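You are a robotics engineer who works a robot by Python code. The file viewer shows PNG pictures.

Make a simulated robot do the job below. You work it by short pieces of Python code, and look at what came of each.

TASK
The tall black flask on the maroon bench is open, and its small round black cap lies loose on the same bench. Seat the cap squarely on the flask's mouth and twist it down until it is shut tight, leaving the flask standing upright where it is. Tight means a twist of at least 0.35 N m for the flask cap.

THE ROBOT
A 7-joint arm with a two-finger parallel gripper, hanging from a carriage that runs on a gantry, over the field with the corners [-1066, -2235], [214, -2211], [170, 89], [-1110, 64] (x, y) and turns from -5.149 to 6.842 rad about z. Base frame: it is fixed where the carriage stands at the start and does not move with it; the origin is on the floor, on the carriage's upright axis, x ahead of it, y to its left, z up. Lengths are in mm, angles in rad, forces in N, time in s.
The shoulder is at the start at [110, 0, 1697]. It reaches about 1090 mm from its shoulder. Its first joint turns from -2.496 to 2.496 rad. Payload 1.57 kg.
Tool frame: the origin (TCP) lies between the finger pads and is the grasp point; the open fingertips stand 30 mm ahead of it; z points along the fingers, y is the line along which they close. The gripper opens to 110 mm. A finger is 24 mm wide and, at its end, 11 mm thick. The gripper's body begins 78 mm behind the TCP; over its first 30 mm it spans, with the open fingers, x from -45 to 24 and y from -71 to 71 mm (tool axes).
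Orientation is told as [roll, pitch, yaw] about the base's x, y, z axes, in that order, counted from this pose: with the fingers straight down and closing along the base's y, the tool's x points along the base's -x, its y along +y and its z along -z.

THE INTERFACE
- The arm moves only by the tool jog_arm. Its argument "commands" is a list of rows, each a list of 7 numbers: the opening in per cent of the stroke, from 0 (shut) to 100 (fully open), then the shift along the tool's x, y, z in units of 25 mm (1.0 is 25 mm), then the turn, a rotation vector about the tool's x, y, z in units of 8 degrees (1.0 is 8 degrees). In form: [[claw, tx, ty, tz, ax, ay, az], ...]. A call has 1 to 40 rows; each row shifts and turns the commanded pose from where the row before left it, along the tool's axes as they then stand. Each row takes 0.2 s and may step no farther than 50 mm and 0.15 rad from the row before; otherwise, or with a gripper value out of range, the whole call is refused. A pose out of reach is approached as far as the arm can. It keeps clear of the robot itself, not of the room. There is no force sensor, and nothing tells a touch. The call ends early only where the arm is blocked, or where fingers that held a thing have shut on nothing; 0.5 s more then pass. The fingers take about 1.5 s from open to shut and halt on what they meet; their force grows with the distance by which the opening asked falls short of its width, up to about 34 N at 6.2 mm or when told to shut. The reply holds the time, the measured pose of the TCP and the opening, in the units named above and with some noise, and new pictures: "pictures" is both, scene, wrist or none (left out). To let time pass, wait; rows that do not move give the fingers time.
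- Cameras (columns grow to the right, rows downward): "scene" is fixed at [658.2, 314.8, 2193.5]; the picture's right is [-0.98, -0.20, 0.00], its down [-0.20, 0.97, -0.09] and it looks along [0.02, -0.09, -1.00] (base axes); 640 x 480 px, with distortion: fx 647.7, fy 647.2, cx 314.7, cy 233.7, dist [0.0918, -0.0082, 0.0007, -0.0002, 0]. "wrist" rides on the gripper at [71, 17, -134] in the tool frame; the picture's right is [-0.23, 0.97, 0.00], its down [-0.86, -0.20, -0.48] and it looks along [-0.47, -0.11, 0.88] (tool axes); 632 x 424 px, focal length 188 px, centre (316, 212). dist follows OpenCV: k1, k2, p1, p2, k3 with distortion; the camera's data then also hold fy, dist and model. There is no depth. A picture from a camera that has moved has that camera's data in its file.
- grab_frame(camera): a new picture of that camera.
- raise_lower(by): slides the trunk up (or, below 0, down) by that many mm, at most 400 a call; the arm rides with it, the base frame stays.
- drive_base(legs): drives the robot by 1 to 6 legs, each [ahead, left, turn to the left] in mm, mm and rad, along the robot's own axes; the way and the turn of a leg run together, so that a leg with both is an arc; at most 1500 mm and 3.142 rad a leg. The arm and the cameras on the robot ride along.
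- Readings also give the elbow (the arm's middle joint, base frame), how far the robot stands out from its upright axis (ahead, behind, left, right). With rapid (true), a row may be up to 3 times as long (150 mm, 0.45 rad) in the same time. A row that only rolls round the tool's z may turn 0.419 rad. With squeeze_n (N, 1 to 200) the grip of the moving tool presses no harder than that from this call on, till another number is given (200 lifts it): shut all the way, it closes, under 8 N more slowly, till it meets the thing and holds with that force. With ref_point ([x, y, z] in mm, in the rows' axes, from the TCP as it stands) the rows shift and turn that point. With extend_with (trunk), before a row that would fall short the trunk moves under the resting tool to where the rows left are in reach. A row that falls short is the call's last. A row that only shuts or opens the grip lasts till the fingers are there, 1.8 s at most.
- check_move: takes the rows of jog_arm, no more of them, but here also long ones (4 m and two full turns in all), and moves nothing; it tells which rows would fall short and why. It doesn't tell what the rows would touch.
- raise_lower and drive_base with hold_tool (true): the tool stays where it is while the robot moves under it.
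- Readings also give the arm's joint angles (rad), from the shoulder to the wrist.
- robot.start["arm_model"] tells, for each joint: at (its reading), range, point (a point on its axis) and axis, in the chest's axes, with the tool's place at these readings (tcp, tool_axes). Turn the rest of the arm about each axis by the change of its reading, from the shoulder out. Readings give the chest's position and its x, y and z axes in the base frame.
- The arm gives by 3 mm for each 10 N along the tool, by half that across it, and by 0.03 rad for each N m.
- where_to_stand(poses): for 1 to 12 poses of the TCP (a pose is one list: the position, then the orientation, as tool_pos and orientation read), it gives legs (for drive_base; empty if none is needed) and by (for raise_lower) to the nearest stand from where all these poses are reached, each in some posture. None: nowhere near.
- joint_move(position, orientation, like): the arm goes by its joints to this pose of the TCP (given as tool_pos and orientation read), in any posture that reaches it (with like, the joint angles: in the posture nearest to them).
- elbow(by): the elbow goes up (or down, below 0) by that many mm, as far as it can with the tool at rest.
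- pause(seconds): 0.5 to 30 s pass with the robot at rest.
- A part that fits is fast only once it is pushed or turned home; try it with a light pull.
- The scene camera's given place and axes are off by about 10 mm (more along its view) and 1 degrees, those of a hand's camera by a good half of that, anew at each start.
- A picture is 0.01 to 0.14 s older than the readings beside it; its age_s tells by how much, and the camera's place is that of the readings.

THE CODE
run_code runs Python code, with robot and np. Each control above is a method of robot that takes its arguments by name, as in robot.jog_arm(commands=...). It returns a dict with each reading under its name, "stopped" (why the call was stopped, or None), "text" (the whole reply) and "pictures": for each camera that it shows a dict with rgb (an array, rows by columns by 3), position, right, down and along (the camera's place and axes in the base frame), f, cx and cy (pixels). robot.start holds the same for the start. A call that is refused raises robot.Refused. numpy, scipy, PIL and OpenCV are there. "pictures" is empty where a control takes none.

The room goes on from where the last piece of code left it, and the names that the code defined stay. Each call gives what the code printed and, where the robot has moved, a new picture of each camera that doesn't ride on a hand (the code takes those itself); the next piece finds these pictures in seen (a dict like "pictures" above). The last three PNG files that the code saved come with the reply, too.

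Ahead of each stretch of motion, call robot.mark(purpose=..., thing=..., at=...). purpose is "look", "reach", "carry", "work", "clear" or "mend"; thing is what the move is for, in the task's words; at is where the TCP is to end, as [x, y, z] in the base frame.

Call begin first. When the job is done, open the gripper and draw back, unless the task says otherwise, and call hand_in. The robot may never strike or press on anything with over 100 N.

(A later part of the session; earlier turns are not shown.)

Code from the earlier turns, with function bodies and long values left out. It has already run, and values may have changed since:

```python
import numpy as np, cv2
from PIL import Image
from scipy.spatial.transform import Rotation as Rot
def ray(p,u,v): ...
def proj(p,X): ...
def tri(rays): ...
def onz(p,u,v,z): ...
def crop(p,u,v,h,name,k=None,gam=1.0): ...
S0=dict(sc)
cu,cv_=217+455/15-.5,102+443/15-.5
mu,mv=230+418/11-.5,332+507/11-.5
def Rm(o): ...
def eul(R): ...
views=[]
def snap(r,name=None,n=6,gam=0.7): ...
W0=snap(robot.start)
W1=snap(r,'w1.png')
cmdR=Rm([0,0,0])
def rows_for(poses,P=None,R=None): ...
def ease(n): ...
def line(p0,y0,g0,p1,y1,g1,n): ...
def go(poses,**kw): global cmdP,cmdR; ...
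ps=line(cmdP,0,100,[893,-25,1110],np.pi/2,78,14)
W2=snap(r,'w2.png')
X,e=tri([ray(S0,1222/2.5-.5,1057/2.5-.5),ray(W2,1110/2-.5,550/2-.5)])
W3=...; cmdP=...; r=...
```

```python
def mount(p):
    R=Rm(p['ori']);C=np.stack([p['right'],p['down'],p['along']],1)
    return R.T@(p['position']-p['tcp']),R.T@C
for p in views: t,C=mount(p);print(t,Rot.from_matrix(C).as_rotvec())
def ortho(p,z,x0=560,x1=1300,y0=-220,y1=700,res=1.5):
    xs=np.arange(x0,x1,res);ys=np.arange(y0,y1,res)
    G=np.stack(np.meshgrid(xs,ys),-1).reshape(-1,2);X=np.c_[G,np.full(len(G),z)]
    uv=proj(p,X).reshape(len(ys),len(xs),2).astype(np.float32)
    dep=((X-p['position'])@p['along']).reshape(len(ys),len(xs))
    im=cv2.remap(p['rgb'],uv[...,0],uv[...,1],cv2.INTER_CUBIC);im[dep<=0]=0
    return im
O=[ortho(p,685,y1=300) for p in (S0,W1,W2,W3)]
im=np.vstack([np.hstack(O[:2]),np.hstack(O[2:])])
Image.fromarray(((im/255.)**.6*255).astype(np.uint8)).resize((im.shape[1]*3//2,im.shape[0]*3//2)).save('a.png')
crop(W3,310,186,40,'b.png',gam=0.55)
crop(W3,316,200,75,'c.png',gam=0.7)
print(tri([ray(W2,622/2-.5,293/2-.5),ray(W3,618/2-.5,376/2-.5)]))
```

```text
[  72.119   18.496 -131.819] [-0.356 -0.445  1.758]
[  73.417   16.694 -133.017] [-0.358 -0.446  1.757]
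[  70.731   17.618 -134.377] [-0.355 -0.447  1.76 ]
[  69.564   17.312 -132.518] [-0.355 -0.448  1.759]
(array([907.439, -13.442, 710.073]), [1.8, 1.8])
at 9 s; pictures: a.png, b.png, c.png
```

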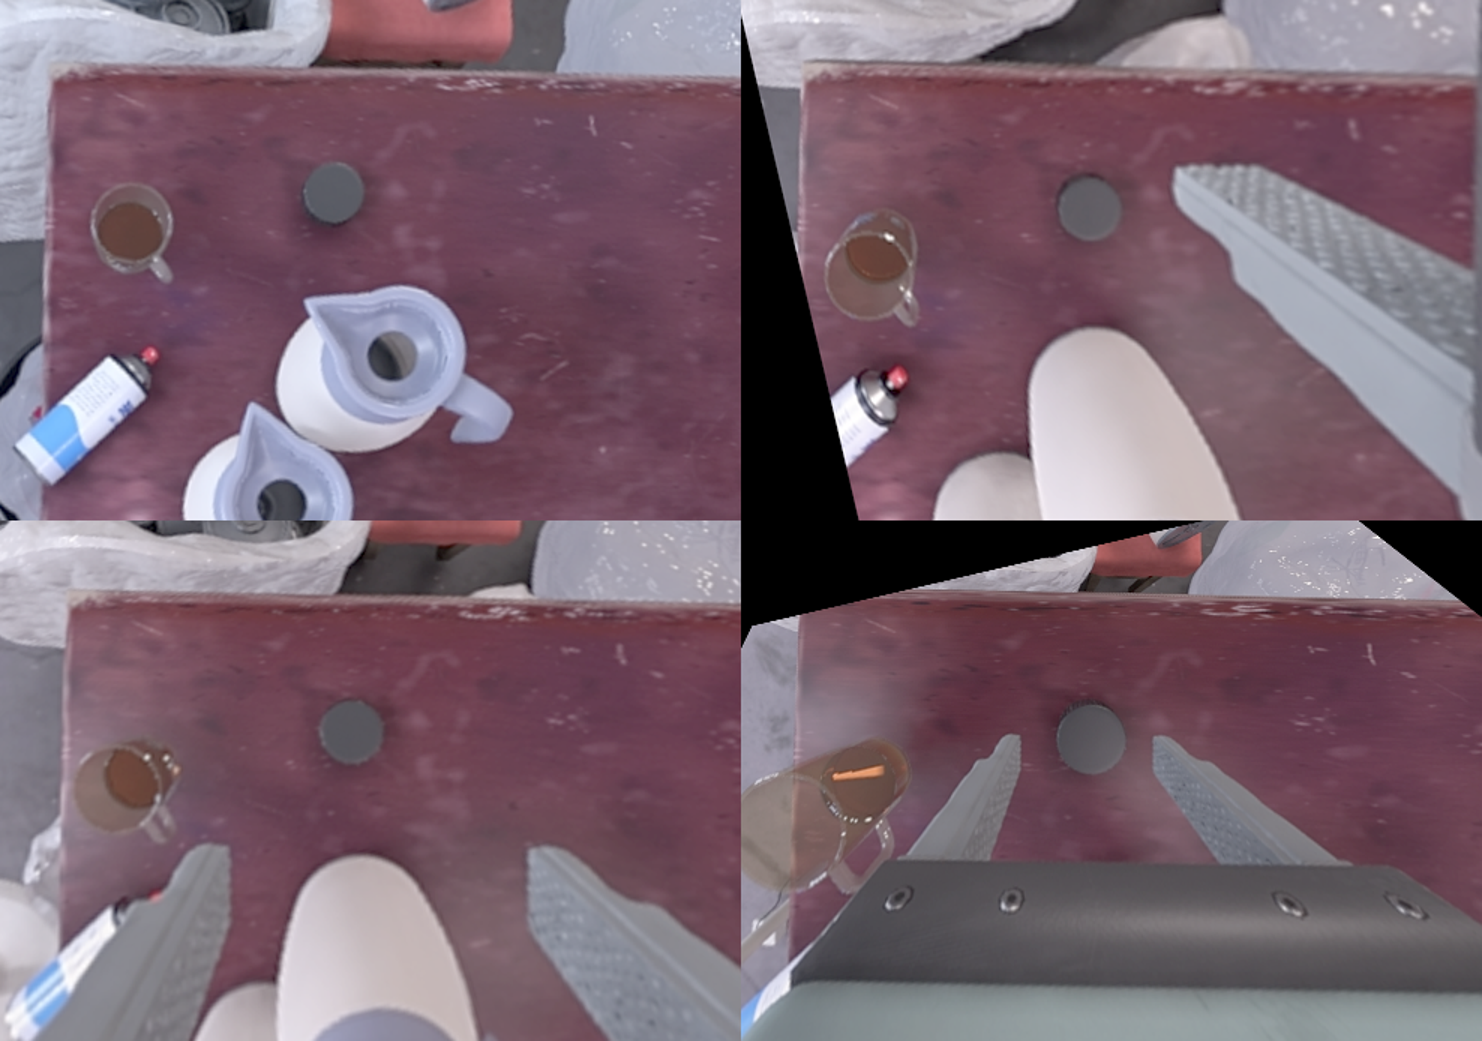

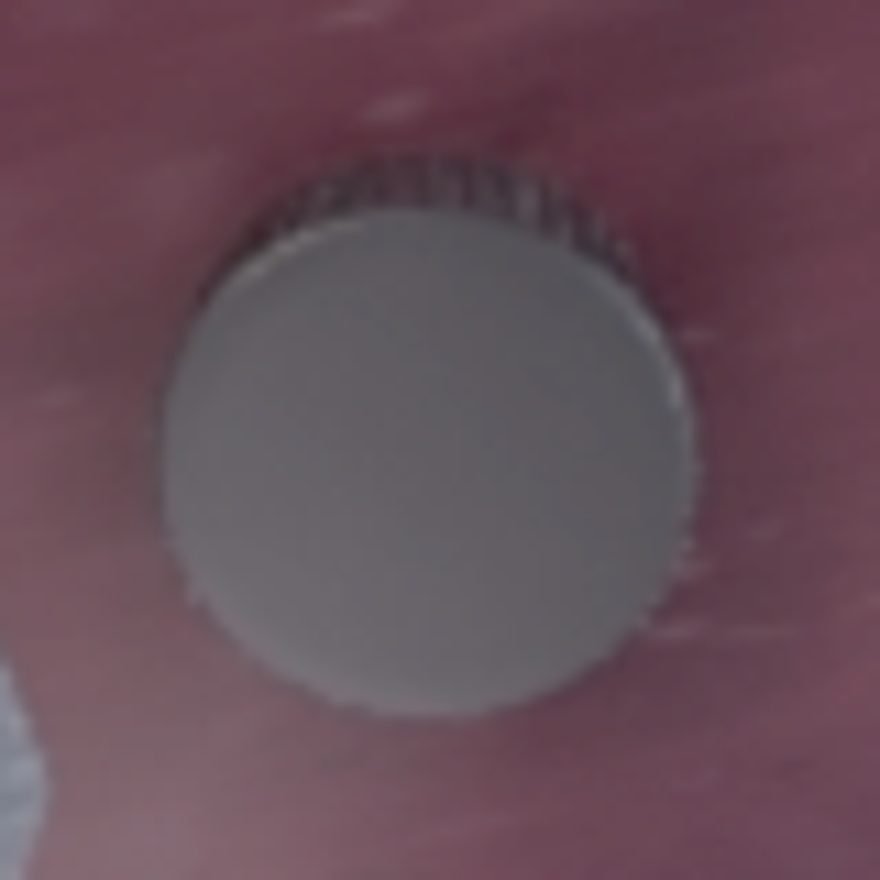

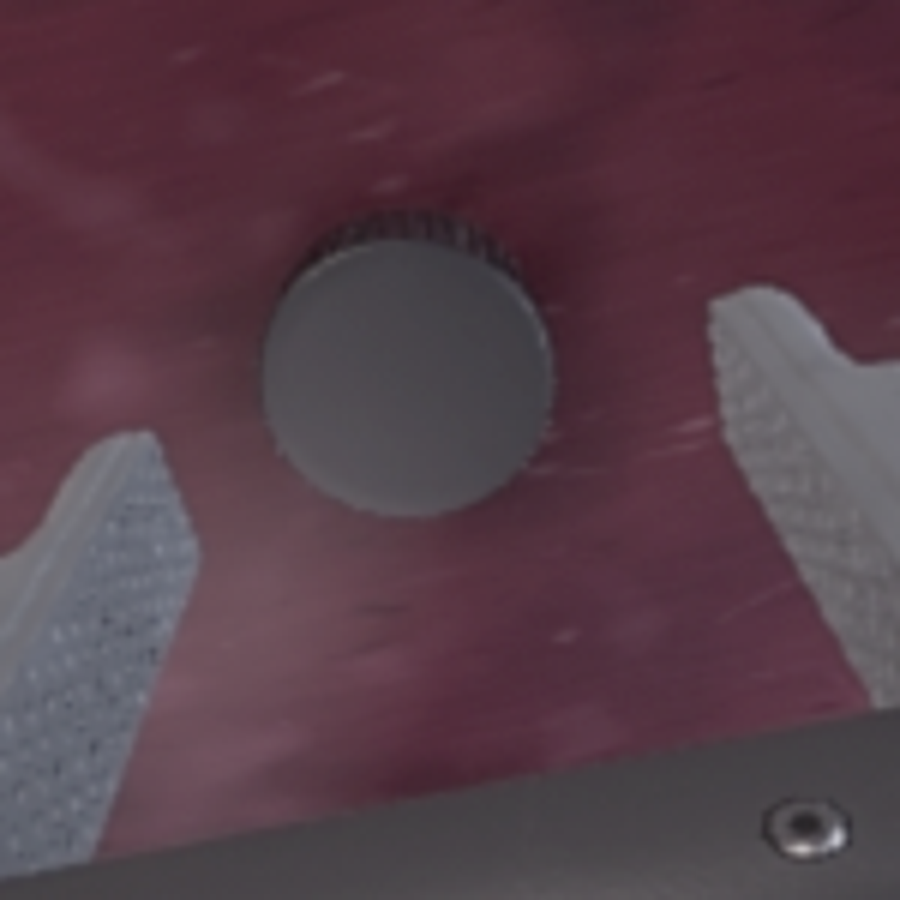

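```python
from scipy.optimize import least_squares
from scipy import ndimage as ndi
mt=np.array([71.,17,-134]);mC=Rot.from_matrix([mount(p)[1] for p in views]).mean().as_matrix()
def cam(p,m,d=np.zeros(6)):
    q=dict(p)
    if 'dist' in p:
        C=np.stack([p['right'],p['down'],p['along']],1);C=Rot.from_rotvec(d[3:]).as_matrix()@Rot.from_matrix(C).as_matrix();q['position']=p['position']+d[:3]
    else:
        R=Rot.from_rotvec(d[3:]).as_matrix()@Rm(p['ori']);C=R@Rot.from_rotvec(m[3:]).as_matrix()@mC;q['position']=p['tcp']+d[:3]+R@(mt+m[:3])
    q['right'],q['down'],q['along']=C.T;return q
def benchmask(im):
    f=cv2.GaussianBlur(im.astype(np.float32),(0,0),2.5)
    return (f[...,0]>1.22*f[...,1])&(f[...,0]>1.03*f[...,2])&(f[...,0]>30)&(f[...,2]>1.02*f[...,1])
def hp(im,s1=1.3,s2=8):
    g=np.log(im.astype(np.float32).mean(2)+15);return cv2.GaussianBlur(g,(0,0),s1)-cv2.GaussianBlur(g,(0,0),s2)
def match(pa,pb,z,res=1.5,h=16,sr=20,thr=0.7,step=18):
    A=ortho(pa,z,res=res);B=ortho(pb,z,res=res);ma=benchmask(A);mb=benchmask(B)
    for m_ in (ma,mb): m_[:int(70/res)]=0
    ma=ndi.binary_erosion(ma,iterations=6);mb=ndi.binary_erosion(mb,iterations=6)
    a=hp(A);b=hp(B);out=[]
    for i in range(h+sr,A.shape[0]-h-sr,step):
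        for j in range(h+sr,A.shape[1]-h-sr,step):
            if ma[i-h:i+h+1,j-h:j+h+1].mean()<.98 or mb[i-h:i+h+1,j-h:j+h+1].mean()<.9:continue
            c=cv2.matchTemplate(b[i-h-sr:i+h+sr+1,j-h-sr:j+h+sr+1],a[i-h:i+h+1,j-h:j+h+1],cv2.TM_CCOEFF_NORMED)
            y,x=np.unravel_index(c.argmax(),c.shape)
            if c[y,x]<thr or min(x,y)==0 or max(x,y)==2*sr:continue
            dx=x-sr+.5*(c[y,x-1]-c[y,x+1])/(c[y,x-1]-2*c[y,x]+c[y,x+1]);dy=y-sr+.5*(c[y-1,x]-c[y+1,x])/(c[y-1,x]-2*c[y,x]+c[y+1,x])
            Xa=np.array([560+j*res,-220+i*res,z]);Xb=Xa+[dx*res,dy*res,0]
            out.append(np.r_[proj(pa,Xa)[0],proj(pb,Xb)[0]])
    return np.array(out).reshape(-1,4)
def onzs(p,uv,z):
    uv=np.asarray(uv,float)
    if 'dist' in p:
        K=np.array([[p['f'],0,p['cx']],[0,p['fy'],p['cy']],[0,0,1]]);xy=cv2.undistortPoints(np.ascontiguousarray(uv[:,None]),K,np.array(p['dist']))[:,0]
    else: xy=(uv-[p['cx'],p['cy']])/p['f']
    d=xy[:,:1]*p['right']+xy[:,1:]*p['down']+p['along'];return p['position']+d*((z-p['position'][2])/d[:,2:])
def BA(V,M,x0=None,extra=None):
    n=len(V)
    def res(x):
        m=x[:6];z=x[6];D=x[7:].reshape(n,6);cs=[cam(V[i],m,D[i]) for i in range(n)];o=[m[:3]/4,m[3:]/0.008]
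        for i in range(n):o+=[D[i][:3]/(12 if 'dist' in V[i] else .6),D[i][3:]/(.017 if 'dist' in V[i] else .0015)]
        for (i,j),mm in M.items():
            if len(mm)==0:continue
            e=(onzs(cs[i],mm[:,:2],z)-onzs(cs[j],mm[:,2:],z))[:,:2].ravel()/1.0
            o.append(np.sign(e)*np.sqrt(np.log1p(e*e)))
        if extra:o.append(extra(m))
        return np.concatenate(o)
    if x0 is None:x0=np.r_[np.zeros(6),685,np.zeros(6*n)]
    s=least_squares(res,x0,x_scale=np.r_[[1]*3,[.002]*3,1,np.tile([1]*3+[.002]*3,n)])
    sd=np.sqrt(np.diag(np.linalg.inv(s.jac.T@s.jac)))
    print('mount',s.x[:3],s.x[3:6]*1e3,'z',s.x[6],'sd',sd[:3],sd[3:6]*1e3,sd[6],'rms',np.sqrt(np.mean(s.fun**2)));print(s.x[7:].reshape(n,6)*[1,1,1,1e3,1e3,1e3]);return s.x
V=[S0,W0,W1,W2,W3];x=np.r_[np.zeros(6),685,np.zeros(30)]
for it in range(2):
    cs=[cam(V[i],x[:6],x[7+6*i:13+6*i]) for i in range(5)]
    M={(i,j):match(cs[i],cs[j],x[6],sr=20 if it==0 else 4,thr=.75 if it==0 else .7) for i in range(5) for j in range(i+1,5)}
    print({k:len(v) for k,v in M.items()});x=BA(V,M,x)
cs=[cam(V[i],x[:6],x[7+6*i:13+6*i]) for i in range(5)]
```

```text
{(0, 1): 53, (0, 2): 88, (0, 3): 93, (0, 4): 38, (1, 2): 47, (1, 3): 35, (1, 4): 20, (2, 3): 80, (2, 4): 55, (3, 4): 91}
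mount [-2.774  0.341 -0.034] [-12.171   5.799  -0.729] z 700.5056485365335 sd [0.891 0.655 3.805] [0.982 1.079 4.414] 3.989484992370561 rms 0.44801117059413714
[[ 0.023  5.366 -0.649 -2.278 -8.645  5.349]
 [ 0.465  0.258 -0.34   0.619  0.104  0.417]
 [-0.424 -0.292  0.351 -0.075 -0.15   0.453]
 [-0.019 -0.317  0.064 -0.16   0.659  0.201]
 [-0.023  0.338 -0.073 -0.144 -0.781 -1.056]]
{(0, 1): 50, (0, 2): 88, (0, 3): 130, (0, 4): 91, (1, 2): 45, (1, 3): 36, (1, 4): 21, (2, 3): 78, (2, 4): 51, (3, 4): 96}
mount [-2.222  0.27  -0.047] [-12.1     5.127  -0.694] z 700.6896082489712 sd [0.875 0.634 3.804] [0.93  1.02  4.419] 3.9876548124157973 rms 0.3777244521962734
[[ -4.228  -1.08   -0.631   1.694 -11.476   5.907]
 [  0.389   0.251  -0.193   0.258  -0.576   0.507]
 [ -0.357  -0.267   0.318  -0.244  -0.6     0.405]
 [ -0.046  -0.416  -0.049  -0.057   0.675   0.148]
 [  0.025   0.433  -0.075  -1.345  -0.269  -1.039]]
at 9 s; pictures: none, as the robot has not moved
```

```python
from PIL import ImageDraw
def toolcam(m):
    C=Rot.from_rotvec(m[3:]).as_matrix()@mC
    return dict(position=mt+m[:3],right=C[:,0],down=C[:,1],along=C[:,2],f=188.4,cx=316.,cy=212.)
def over(p,u,v,h,name,ptsl=(),gam=.6,hv=None,W=1200):
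    hv=hv or h;k=W//(2*h)
    im=Image.fromarray(((p['rgb']/255.)**gam*255).astype(np.uint8)).crop((u-h,v-hv,u+h,v+hv)).resize((2*h*k,2*hv*k),Image.BICUBIC);d=ImageDraw.Draw(im)
    for pts,col in zip(ptsl,['red','lime','yellow','cyan','magenta','orange']):
        for a,b in pts:
            a=(a+.5-(u-h))*k;b=(b+.5-(v-hv))*k;d.ellipse((a-2,b-2,a+2,b+2),fill=col)
    im.save(name);return k
def tips(g):return np.array([[12,-g/2,30],[-12,-g/2,30],[12,g/2,30],[-12,g/2,30]])
def edges(g):return np.array([[a,b*g/2,z] for a in(12,-12) for b in (1,-1) for z in (20,10,0,-10,-20)])
print(over(W3,316,205,75,'a.png',[proj(toolcam(x[:6]),tips(86)),proj(toolcam(x[:6]),edges(86))],hv=45,W=1500))
over(W1,316,205,75,'b.png',[proj(toolcam(x[:6]),tips(110.2)),proj(toolcam(x[:6]),edges(110.2))],hv=45,W=1500)
print(proj(toolcam(x[:6]),tips(86)),proj(toolcam(x[:6]),tips(110.2)))
```

```text
10
[[265.12  194.72 ]
 [273.576 216.396]
 [356.316 174.118]
 [359.54  198.07 ]] [[252.974 197.464]
 [262.089 218.844]
 [369.876 171.054]
 [372.28  195.354]]
at 9 s; pictures: a.png, b.png
```

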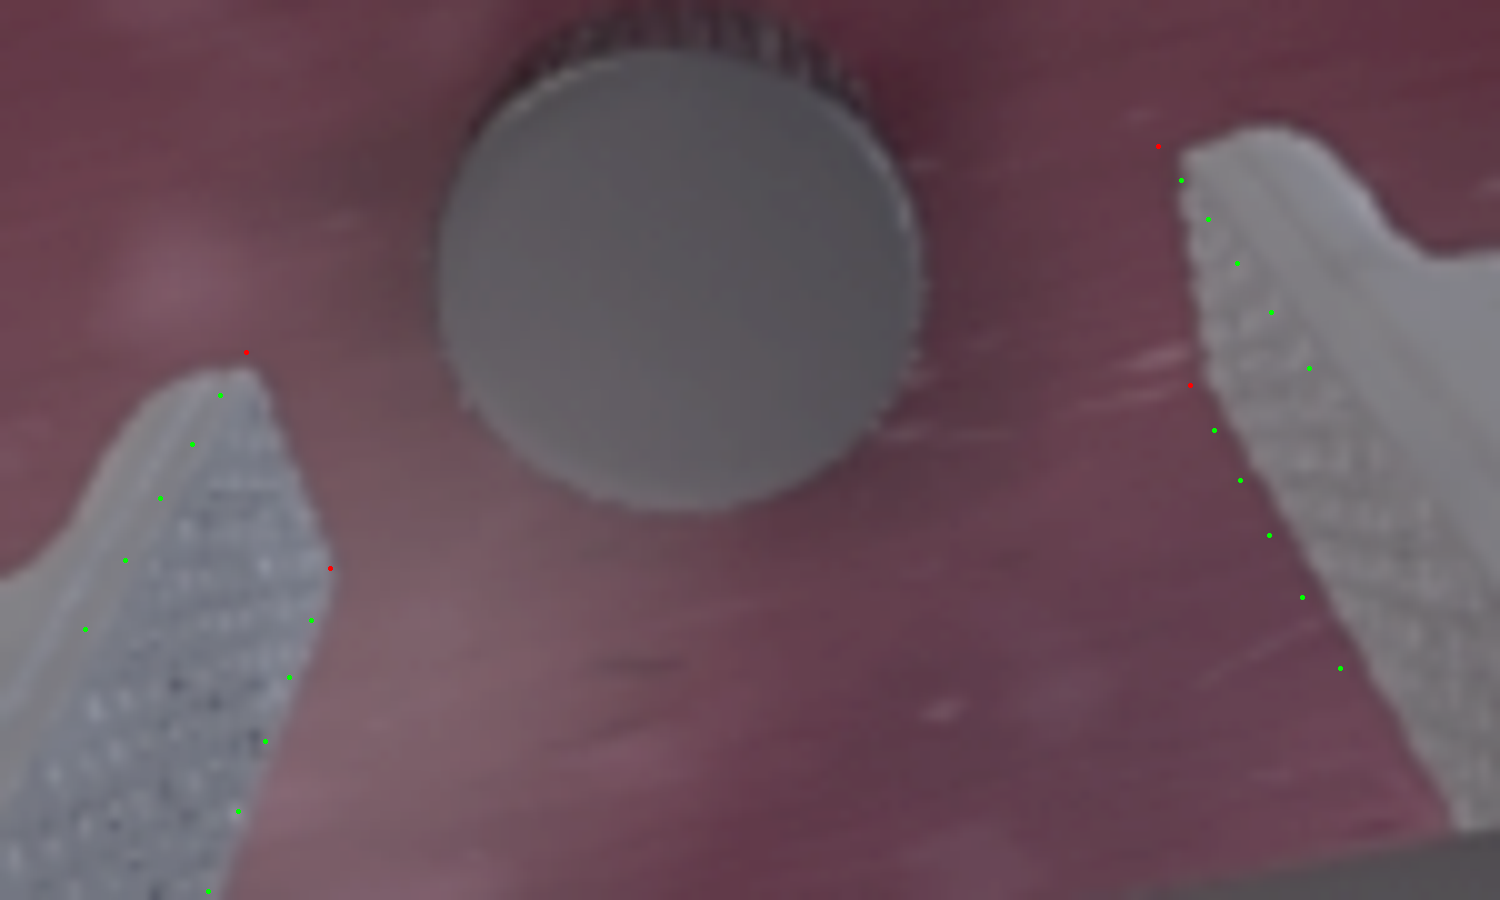

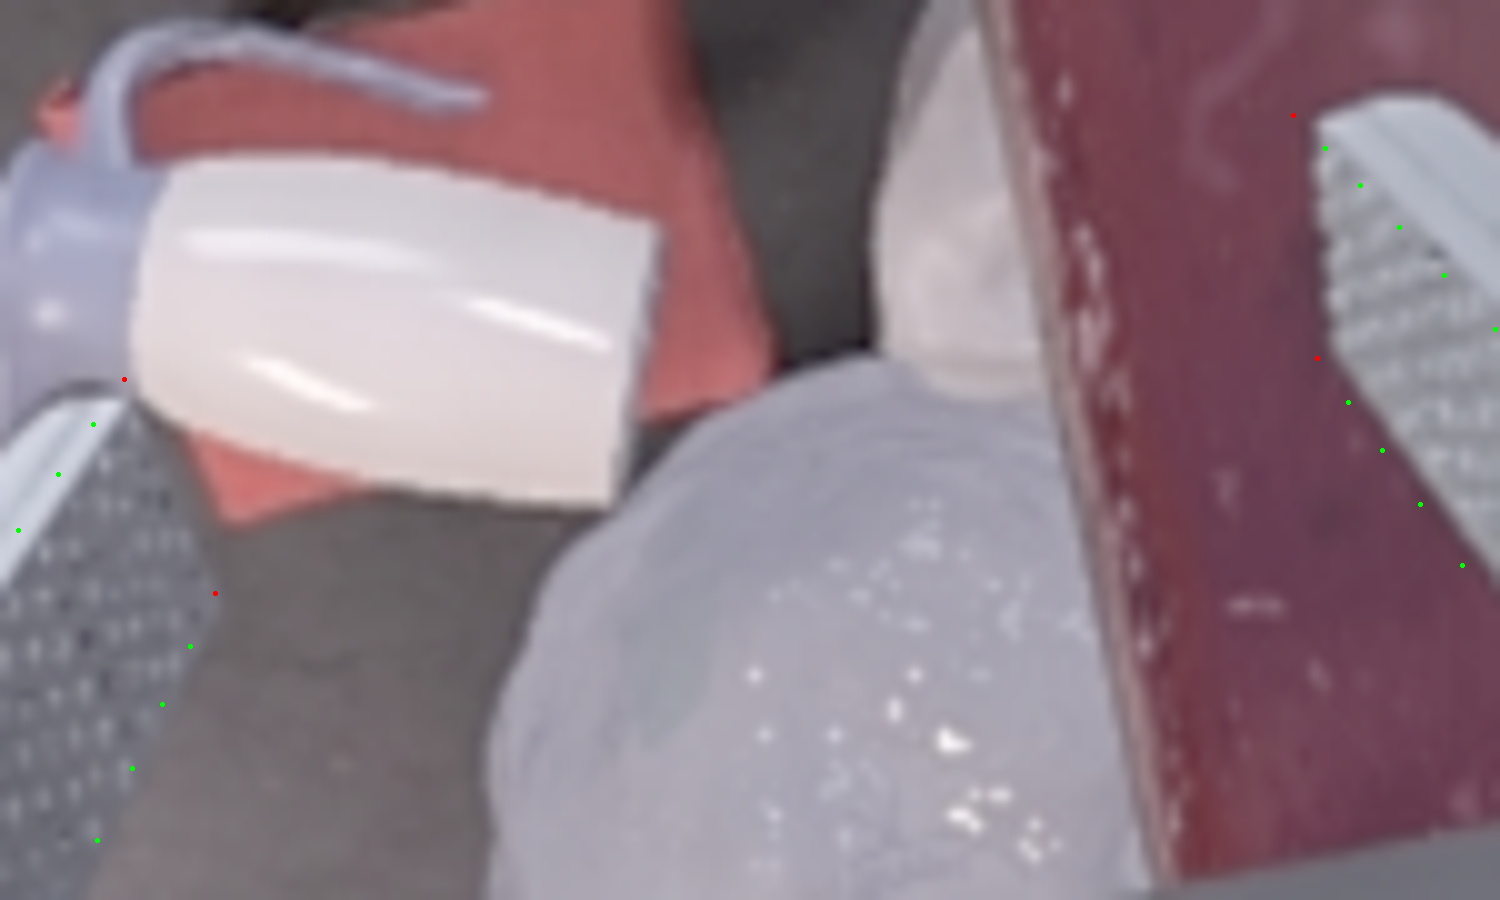

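```python
t86=np.array([[252,367],[336,568],[1180,155],[1208,378]])/10+[241,160]-.5
t110=np.array([[130,396],[222,592],[1314,124],[1335,350]])/10+[241,160]-.5
def extra(m):
    s=np.array([11.2/12,1,1])
    return np.r_[(proj(toolcam(m),tips(86)*s)-t86).ravel(),(proj(toolcam(m),tips(110.2)*s)-t110).ravel()]/.7
x=BA(V,M,x,extra);print(extra(x[:6])*.7)
cs=[cam(V[i],x[:6],x[7+6*i:13+6*i]) for i in range(5)]
e=np.array([[440,270],[460,168],[530,92],[610,55],[680,47],[780,72],[860,130],[910,205],[924,280],[905,380],[830,465],[740,508],[680,513],[580,490],[500,435],[452,355]])/10+[241,160]-.5
def circ(P):
    A=np.c_[2*P[:,:2],np.ones(len(P))];s=np.linalg.lstsq(A,(P[:,:2]**2).sum(1),rcond=None)[0];r=np.sqrt(s[2]+s[:2]@s[:2]);return s[:2],r,np.std(np.linalg.norm(P[:,:2]-s[:2],axis=1))
for hh in (15,18,21,24,27):print(hh,circ(onzs(cs[4],e,x[6]+hh)))
print(tri([ray(cs[0],cu,cv_),ray(cs[2],770/2-.5,281/2-.5),ray(cs[3],622/2-.5,293/2-.5),ray(cs[4],*proj(cs[4],np.r_[circ(onzs(cs[4],e,720))[0],720])[0])]))
def ring(c,r,z,n=48):
    a=np.arange(n)*2*np.pi/n;return np.c_[c[0]+r*np.cos(a),c[1]+r*np.sin(a),np.full(n,z)]
c,rr,_=circ(onzs(cs[4],e,x[6]+21))
over(W3,310,186,40,'a.png',[proj(cs[4],ring(c,rr,x[6]+21)),proj(cs[4],ring(c,rr,x[6]))],gam=.5,W=900)
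over(W1,385,140,20,'b.png',[proj(cs[2],ring(c,rr,x[6]+21)),proj(cs[2],ring(c,rr,x[6]))],gam=.5,W=700)
over(S0,247,132,20,'c.png',[proj(cs[0],ring(c,rr,x[6]+21)),proj(cs[0],ring(c,rr,x[6]))],gam=.5,W=700)
```

```text
mount [-2.319 -0.739  1.76 ] [-12.393   5.03    0.546] z 698.0593079625644 sd [0.364 0.338 0.687] [0.922 0.998 2.503] 1.164429592509042 rms 0.38151886816958885
[[ -2.455  -0.841   0.149   2.061 -10.864   4.633]
 [  0.366   0.629  -0.187   0.622  -0.71    0.638]
 [ -0.082   0.12    0.421  -0.106  -0.78    0.4  ]
 [ -0.159  -0.743   0.184  -0.404   0.487   0.239]
 [ -0.119  -0.004  -0.419  -1.436  -0.438  -0.944]]
[ 0.317 -0.218 -0.124  0.063 -0.525  0.153 -0.347  0.408  0.277 -0.345
 -0.337  0.154 -0.242  0.154 -0.147  0.441]
15 (array([903.398, -13.022]), np.float64(30.306375170731823), np.float64(0.3079682267515743))
18 (array([903.053, -14.128]), np.float64(29.891472210587548), np.float64(0.3037520534809938))
21 (array([902.708, -15.235]), np.float64(29.476569250442466), np.float64(0.29953588021027583))
24 (array([902.363, -16.341]), np.float64(29.061666290292532), np.float64(0.2953197069397522))
27 (array([902.019, -17.447]), np.float64(28.646763330149728), np.float64(0.2911035336693899))
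(array([901.983, -16.813, 724.158]), [0.7, 1.9, 1.2, 0.3])
at 9 s; pictures: a.png, b.png, c.png
```

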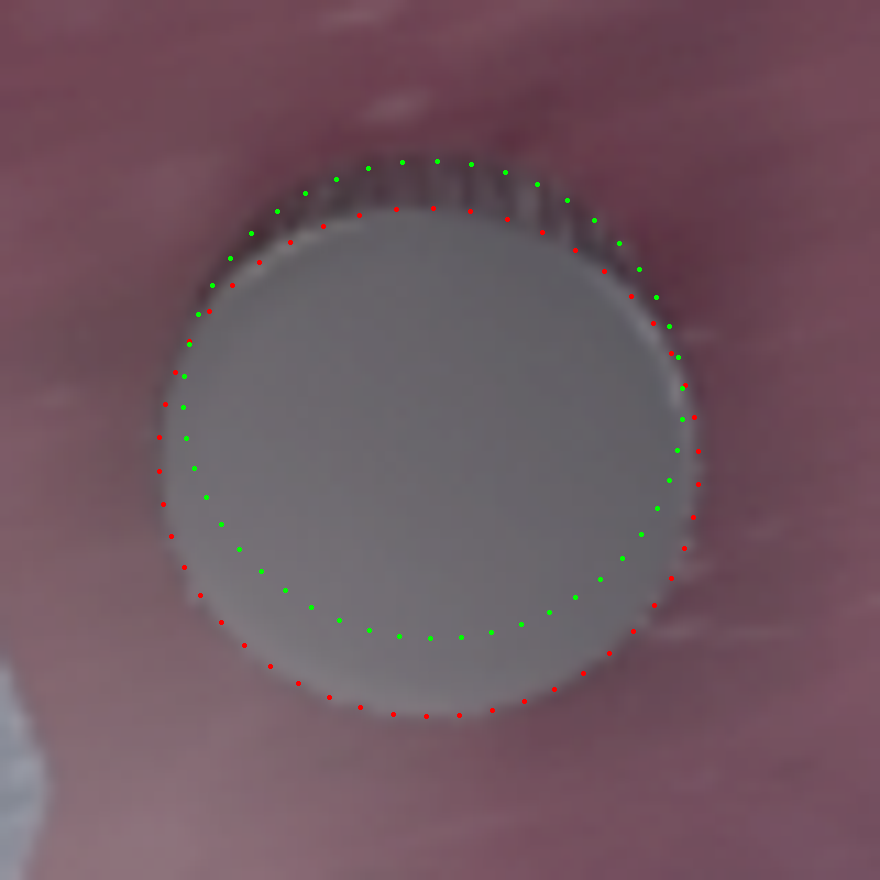

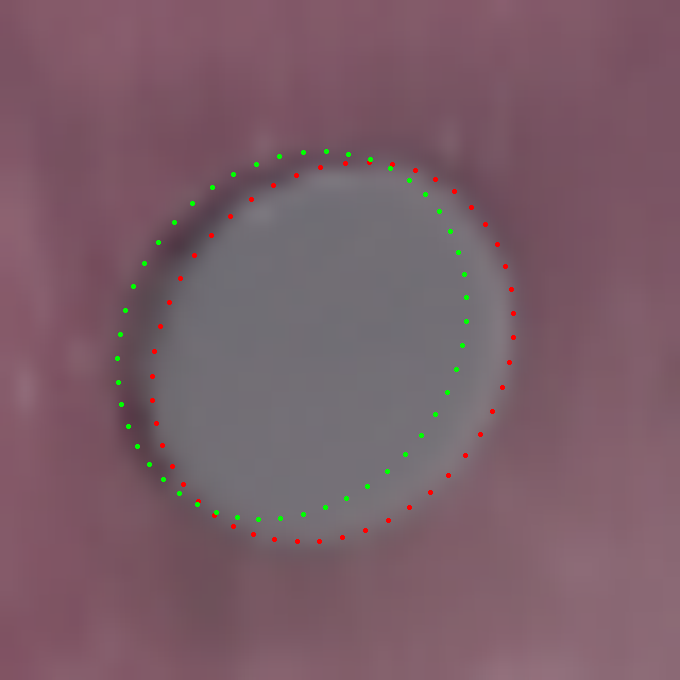

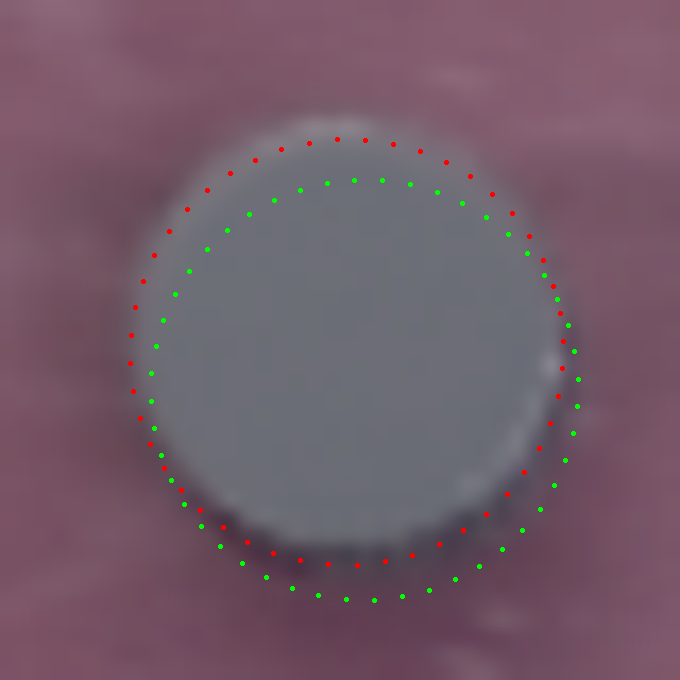

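```python
ZB=x[6];mnt=x[:6].copy();Sc=cs[0]
for z in (880,900,930,960):print('mouth',onz(Sc,mu,mv,z))
tgt=np.array([901.4,-16.4,732.])
ps=[(np.r_[cmdP[:2]+(tgt[:2]-cmdP[:2])*min(1,s*1.6),cmdP[2]+(tgt[2]-cmdP[2])*s],Rm([0,0,np.pi/2]),78) for s in ease(6)]
chk=robot.check_move(commands=rows_for(ps))['text'];print(chk)
if 'every row' in chk:
    robot.mark(purpose='reach',thing='small round black cap',at=[902,-16,732])
    r=go(ps);W4=snap(r)
    c4=cam(W4,mnt)
    over(W4,316,205,75,'a.png',[proj(c4,ring([902.4,-16.2],29,ZB+24)),proj(c4,ring([902.4,-16.2],29,ZB))],hv=55,W=1350)
```

```text
mouth [727.369 498.132 880.   ]
mouth [726.278 495.328 900.   ]
mouth [724.643 491.122 930.   ]
mouth [723.007 486.916 960.   ]
every row is in reach
time_s: 10.9
tool_pos: [902.9, -15.4, 731.5]
orientation: [0.005, -0.001, 1.571]
finger_gap: 86.0
joint angles: [-0.328, 0.394, 0.279, 0.042, 0.202, -0.469, -1.799]
elbow: [705.0, 29.0, 1081.1]
joints allow a turn about the tool's z of: [4.712, -1.222]
trunk travel left (down, up): [-240.0, 355.0]
robot x, y, heading: [167.0, 47.9, -0.0]
stands out: [798.0, 140.0, 116.0, 161.0]
chest position: [165.5, 48.7, 1305.7]
chest axes: [[1.0, 0.0001, 0.0], [-0.0001, 1.0, 0.0], [0.0, 0.0, 1.0]]
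stopped None cmd [901.4 -16.4 732. ] [0.    0.    1.571]
at 11 s; pictures: scene, a.png
```

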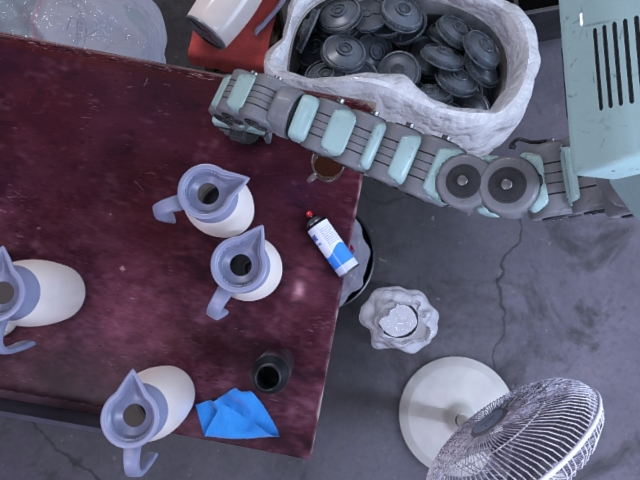

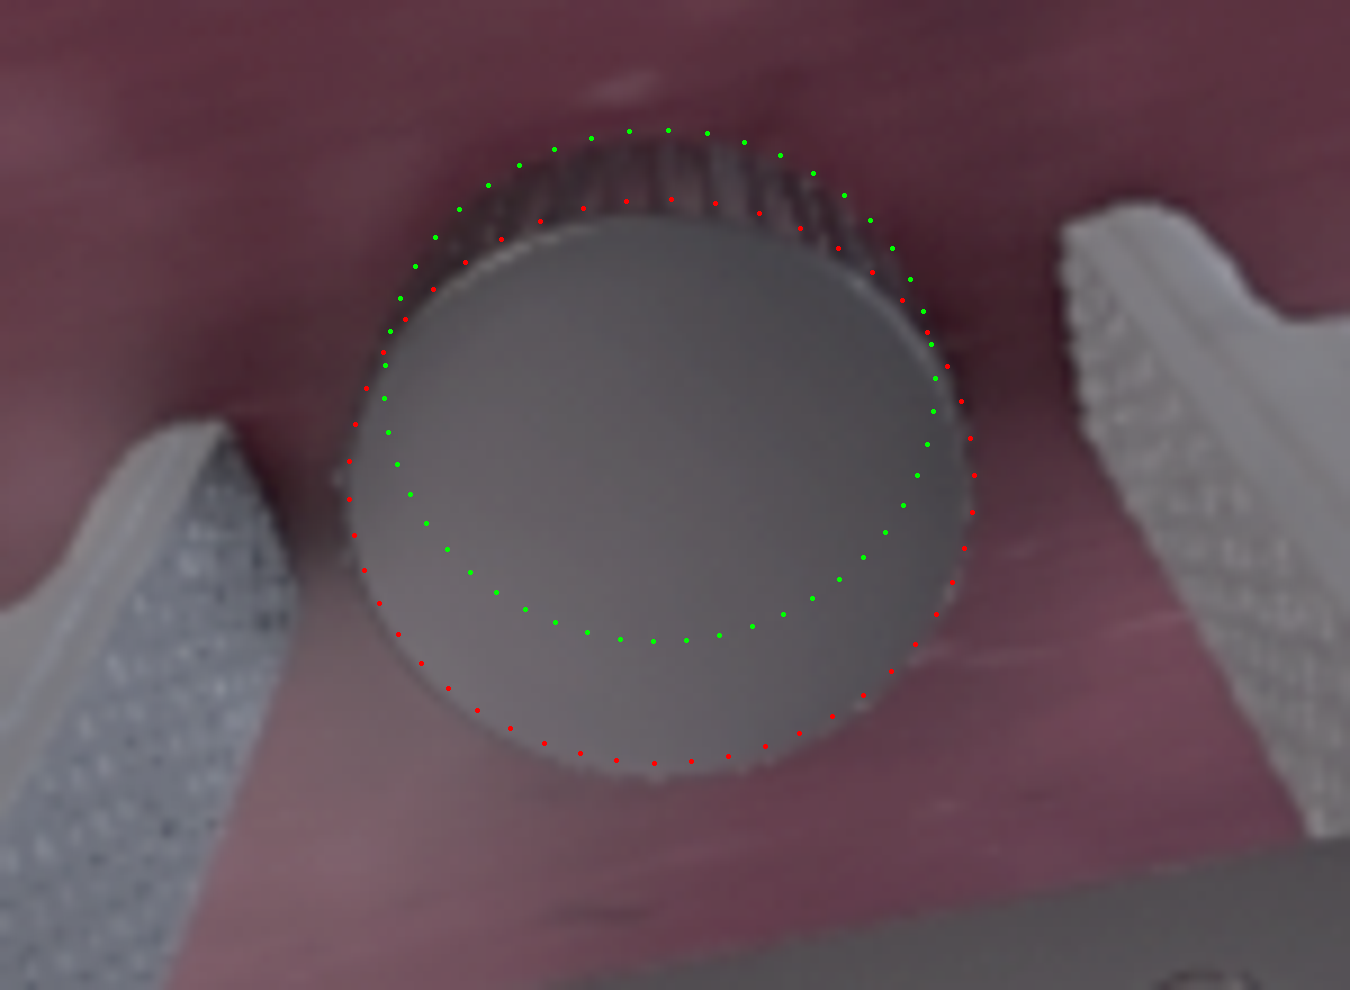

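```python
r=go([(cmdP,cmdR,0)])
W5=snap(r)
tc=toolcam(mnt)
over(W5,316,205,75,'a.png',[proj(tc,ring([0,0],29,9.5)),proj(tc,ring([0,0],29,33.5))],hv=55,W=1350)
from scipy.interpolate import PchipInterpolator
def spline(pts,yaws,g,n):
    pts=np.array(pts,float);d=np.r_[0,np.cumsum(np.linalg.norm(np.diff(pts,axis=0),axis=1))];d/=d[-1]
    f=PchipInterpolator(d,np.c_[pts,yaws]);return [(f(s)[:3],Rm([0,0,f(s)[3]]),g) for s in ease(n)]
ps=spline([cmdP,[895,-20,830],[810,-5,1000],[725,200,1070],[722,440,1070]],[np.pi/2,1.6,2.1,2.85,3.55],0,24)
print(robot.check_move(commands=rows_for(ps))['text'])
tw=[(np.array([724,491,950.]),Rm([0,0,3.55-a]),0) for a in np.arange(0,5.6,.5)]
print(robot.check_move(commands=rows_for(ps+tw))['text'])
```

```text
time_s: 12.5
tool_pos: [902.9, -15.8, 731.9]
orientation: [0.0, -0.002, 1.571]
finger_gap: 57.1
joint angles: [-0.34, 0.393, 0.288, 0.044, 0.213, -0.471, -1.803]
elbow: [703.4, 30.8, 1080.7]
joints allow a turn about the tool's z of: [4.712, -1.222]
trunk travel left (down, up): [-240.0, 355.0]
robot x, y, heading: [167.0, 47.9, -0.0]
stands out: [797.0, 140.0, 118.0, 161.0]
chest position: [165.4, 48.7, 1305.6]
chest axes: [[1.0, 0.0001, -0.0001], [-0.0001, 1.0, 0.0], [0.0001, 0.0, 1.0]]
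stopped None cmd [901.4 -16.4 732. ] [0.    0.    1.571]
would fall short: row 7, 8, 9, 10, 11, 12, 18, 19, 20, 21, 22, 23, 24 (row 7: joint 3, 6 at its end (1 is at the shoulder); short by 9.0 mm and 0.017 rad; another posture of the arm reaches the last pose; with extend_with the robot looks for a place from which the rows are in reach)
would fall short: row 7, 8, 9, 10, 11, 12, 13, 14, 15, 16, 17, 18, 19, 20, 21, 22, 23, 24, 25, 26, 27, 28, 29, 30, 31, 32, 33, 34, 35, 36 (row 7: joint 3, 6 at its end (1 is at the shoulder); short by 9.0 mm and 0.017 rad; another posture of the arm reaches the last pose; with extend_with the robot looks for a place from which the rows are in reach)
at 12 s; pictures: scene, a.png
```

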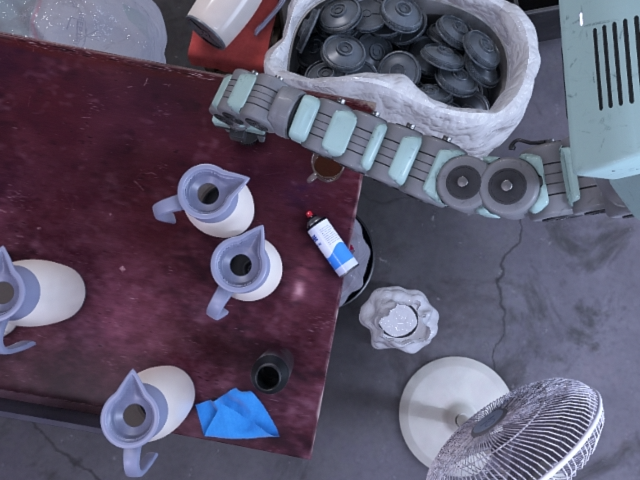

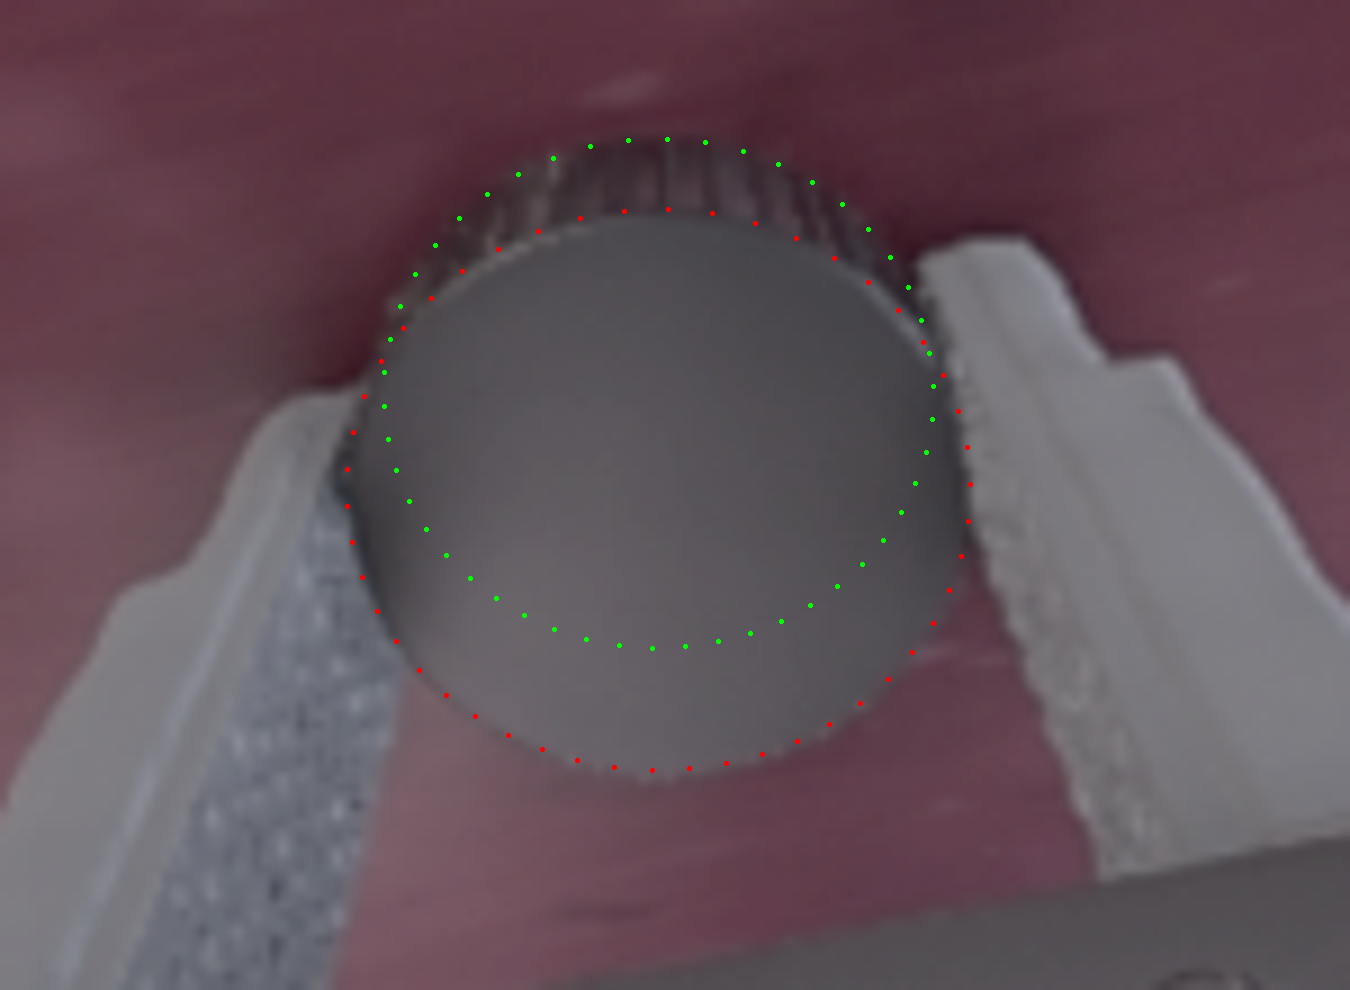

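```python
c0=cs[1]
L=[]
for zt in (930,):
    cF=onz(Sc,mu,mv,zt)
    over(W0,590,85,42,'a.png',[proj(c0,ring(cF,38,ZB)),proj(c0,ring(cF,38,ZB+60))],gam=.5,W=840)
    over(S0,270,372,32,'b.png',[proj(Sc,ring(cF,38,ZB)),proj(Sc,ring(cF,38,zt-45)),proj(Sc,ring(cF,24,zt))],gam=.5,W=840)
print('spout1',tri([ray(Sc,626/2.5-.5,447/2.5-.5),ray(c0,368+543/3-.5,8+557/3-.5)]))
print('spout2',tri([ray(Sc,657/2.5-.5,563/2.5-.5),ray(c0,368+737/3-.5,8+447/3-.5)]))
for up in (220,250,280):
    dz=np.array([0,0,up])
    ps=spline([cmdP,np.array([880,20,1035])-dz,np.array([800,250,1060])-dz,np.array([735,440,1060])-dz],[np.pi/2,1.8,2.7,3.55],0,20)
    tw=[(np.array([724,491,1060.])-dz,Rm([0,0,3.55]),0)]+[(np.array([724,491,930.])-dz,Rm([0,0,3.55-a]),0) for a in np.arange(0,5.6,.5)]
    print(up,robot.check_move(commands=rows_for(ps+tw))['text'])
```

```text
spout1 (array([835.85 , 127.786, 977.73 ]), [1.2, 1.2])
spout2 (array([792.949, 209.882, 975.801]), [0.1, 0.1])
220 every row is in reach
250 every row is in reach
280 would fall short: row 22, 23, 24, 25, 26, 27, 28, 29, 30, 31, 32, 33 (row 22: the arm can't take that pose from this posture; short by 29.0 mm and 0.0 rad; the last pose is in reach with the trunk moved by -50.0 mm; with extend_with the robot looks for a place from which the rows are in reach)
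at 12 s; pictures: scene, a.png, b.png
```

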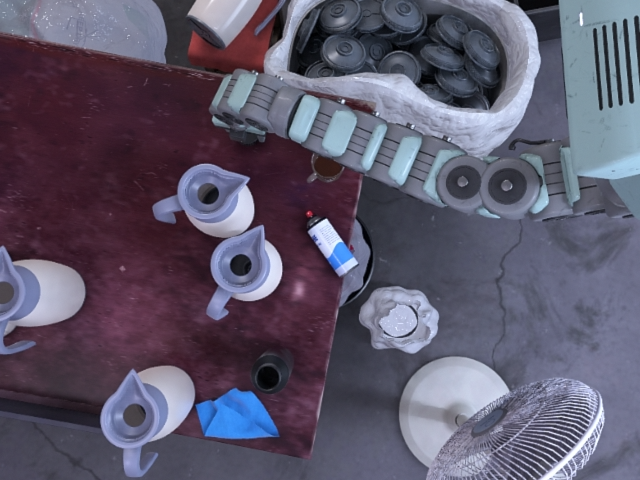

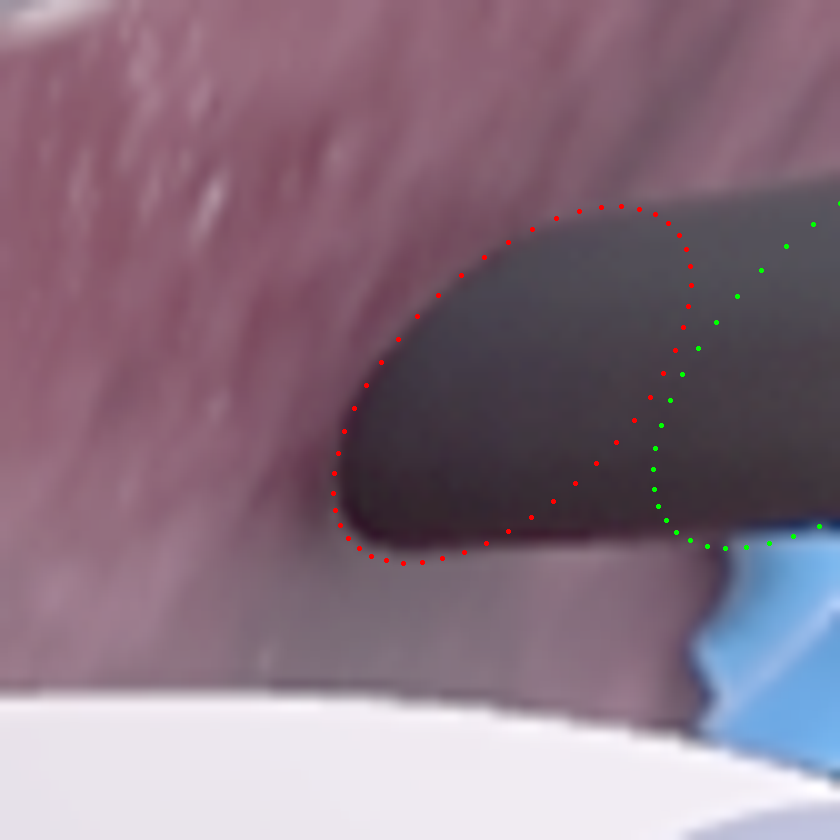

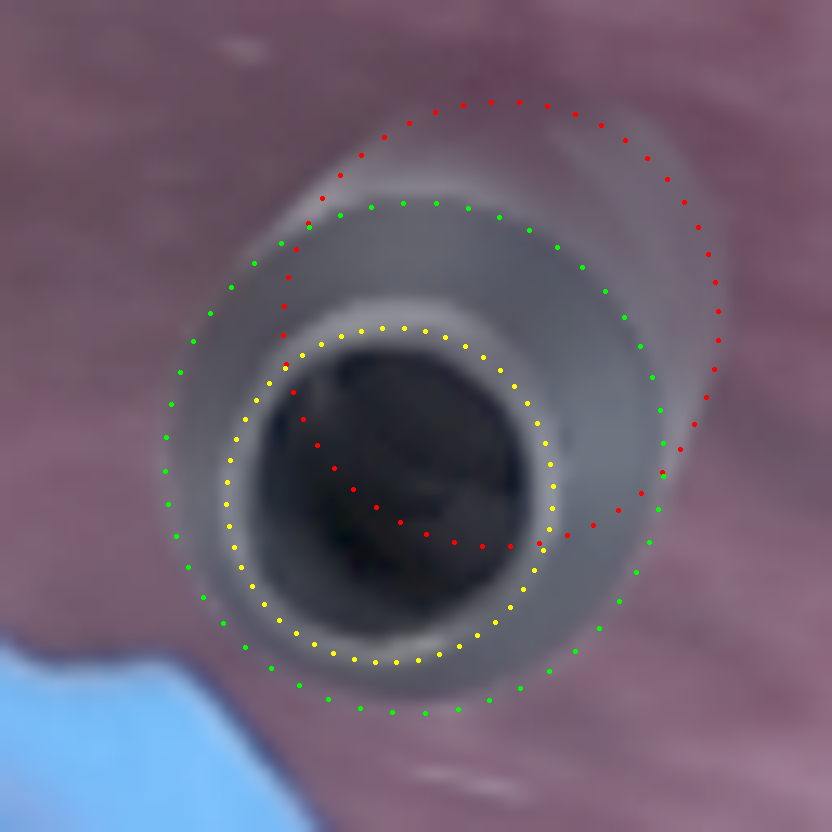

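```python
robot.mark(purpose='carry',thing='small round black cap',at=[724,491,955])
r=robot.raise_lower(by=220);print(r['text'])
cmdP=cmdP+[0,0,220]
W6=snap(r)
ps=spline([cmdP,[885,10,1030],[815,220,1060],[755,390,1050]],[np.pi/2,1.8,2.6,3.25],0,17)
chk=robot.check_move(commands=rows_for(ps))['text'];print(chk)
if 'every row' in chk and r['finger_gap']>50:
    r=go(ps);W7=snap(r,'w.png')
```

```text
time_s: 15.8
tool_pos: [902.5, -16.7, 951.4]
orientation: [0.0, -0.004, 1.571]
finger_gap: 57.1
joint angles: [-0.356, 0.396, 0.297, 0.038, 0.216, -0.469, -1.81]
elbow: [702.9, 30.3, 1303.9]
trunk travel left (down, up): [-460.0, 135.0]
robot x, y, heading: [167.0, 47.9, -0.0]
stands out: [797.0, 140.0, 121.0, 161.0]
chest position: [165.3, 48.4, 1521.4]
chest axes: [[1.0, 0.0, 0.0], [0.0, 1.0, 0.0], [0.0, 0.0, 1.0]]
every row is in reach
time_s: 19.8
tool_pos: [754.4, 391.6, 1051.3]
orientation: [0.0, 0.003, -3.035]
finger_gap: 57.1
joint angles: [-1.258, 0.274, 0.515, 0.239, 0.686, -0.658, -2.557]
elbow: [589.2, 253.2, 1300.1]
joints allow a turn about the tool's z of: [5.76, -0.349]
trunk travel left (down, up): [-460.0, 135.0]
robot x, y, heading: [167.0, 47.8, -0.0]
stands out: [686.0, 140.0, 409.0, 100.0]
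chest position: [165.3, 48.3, 1521.6]
chest axes: [[1.0, -0.0001, 0.0], [0.0001, 1.0, -0.0001], [0.0, 0.0001, 1.0]]
stopped None cmd [ 755.  390. 1050.] [ 0.     0.    -3.033]
at 20 s; pictures: scene, w.png
```

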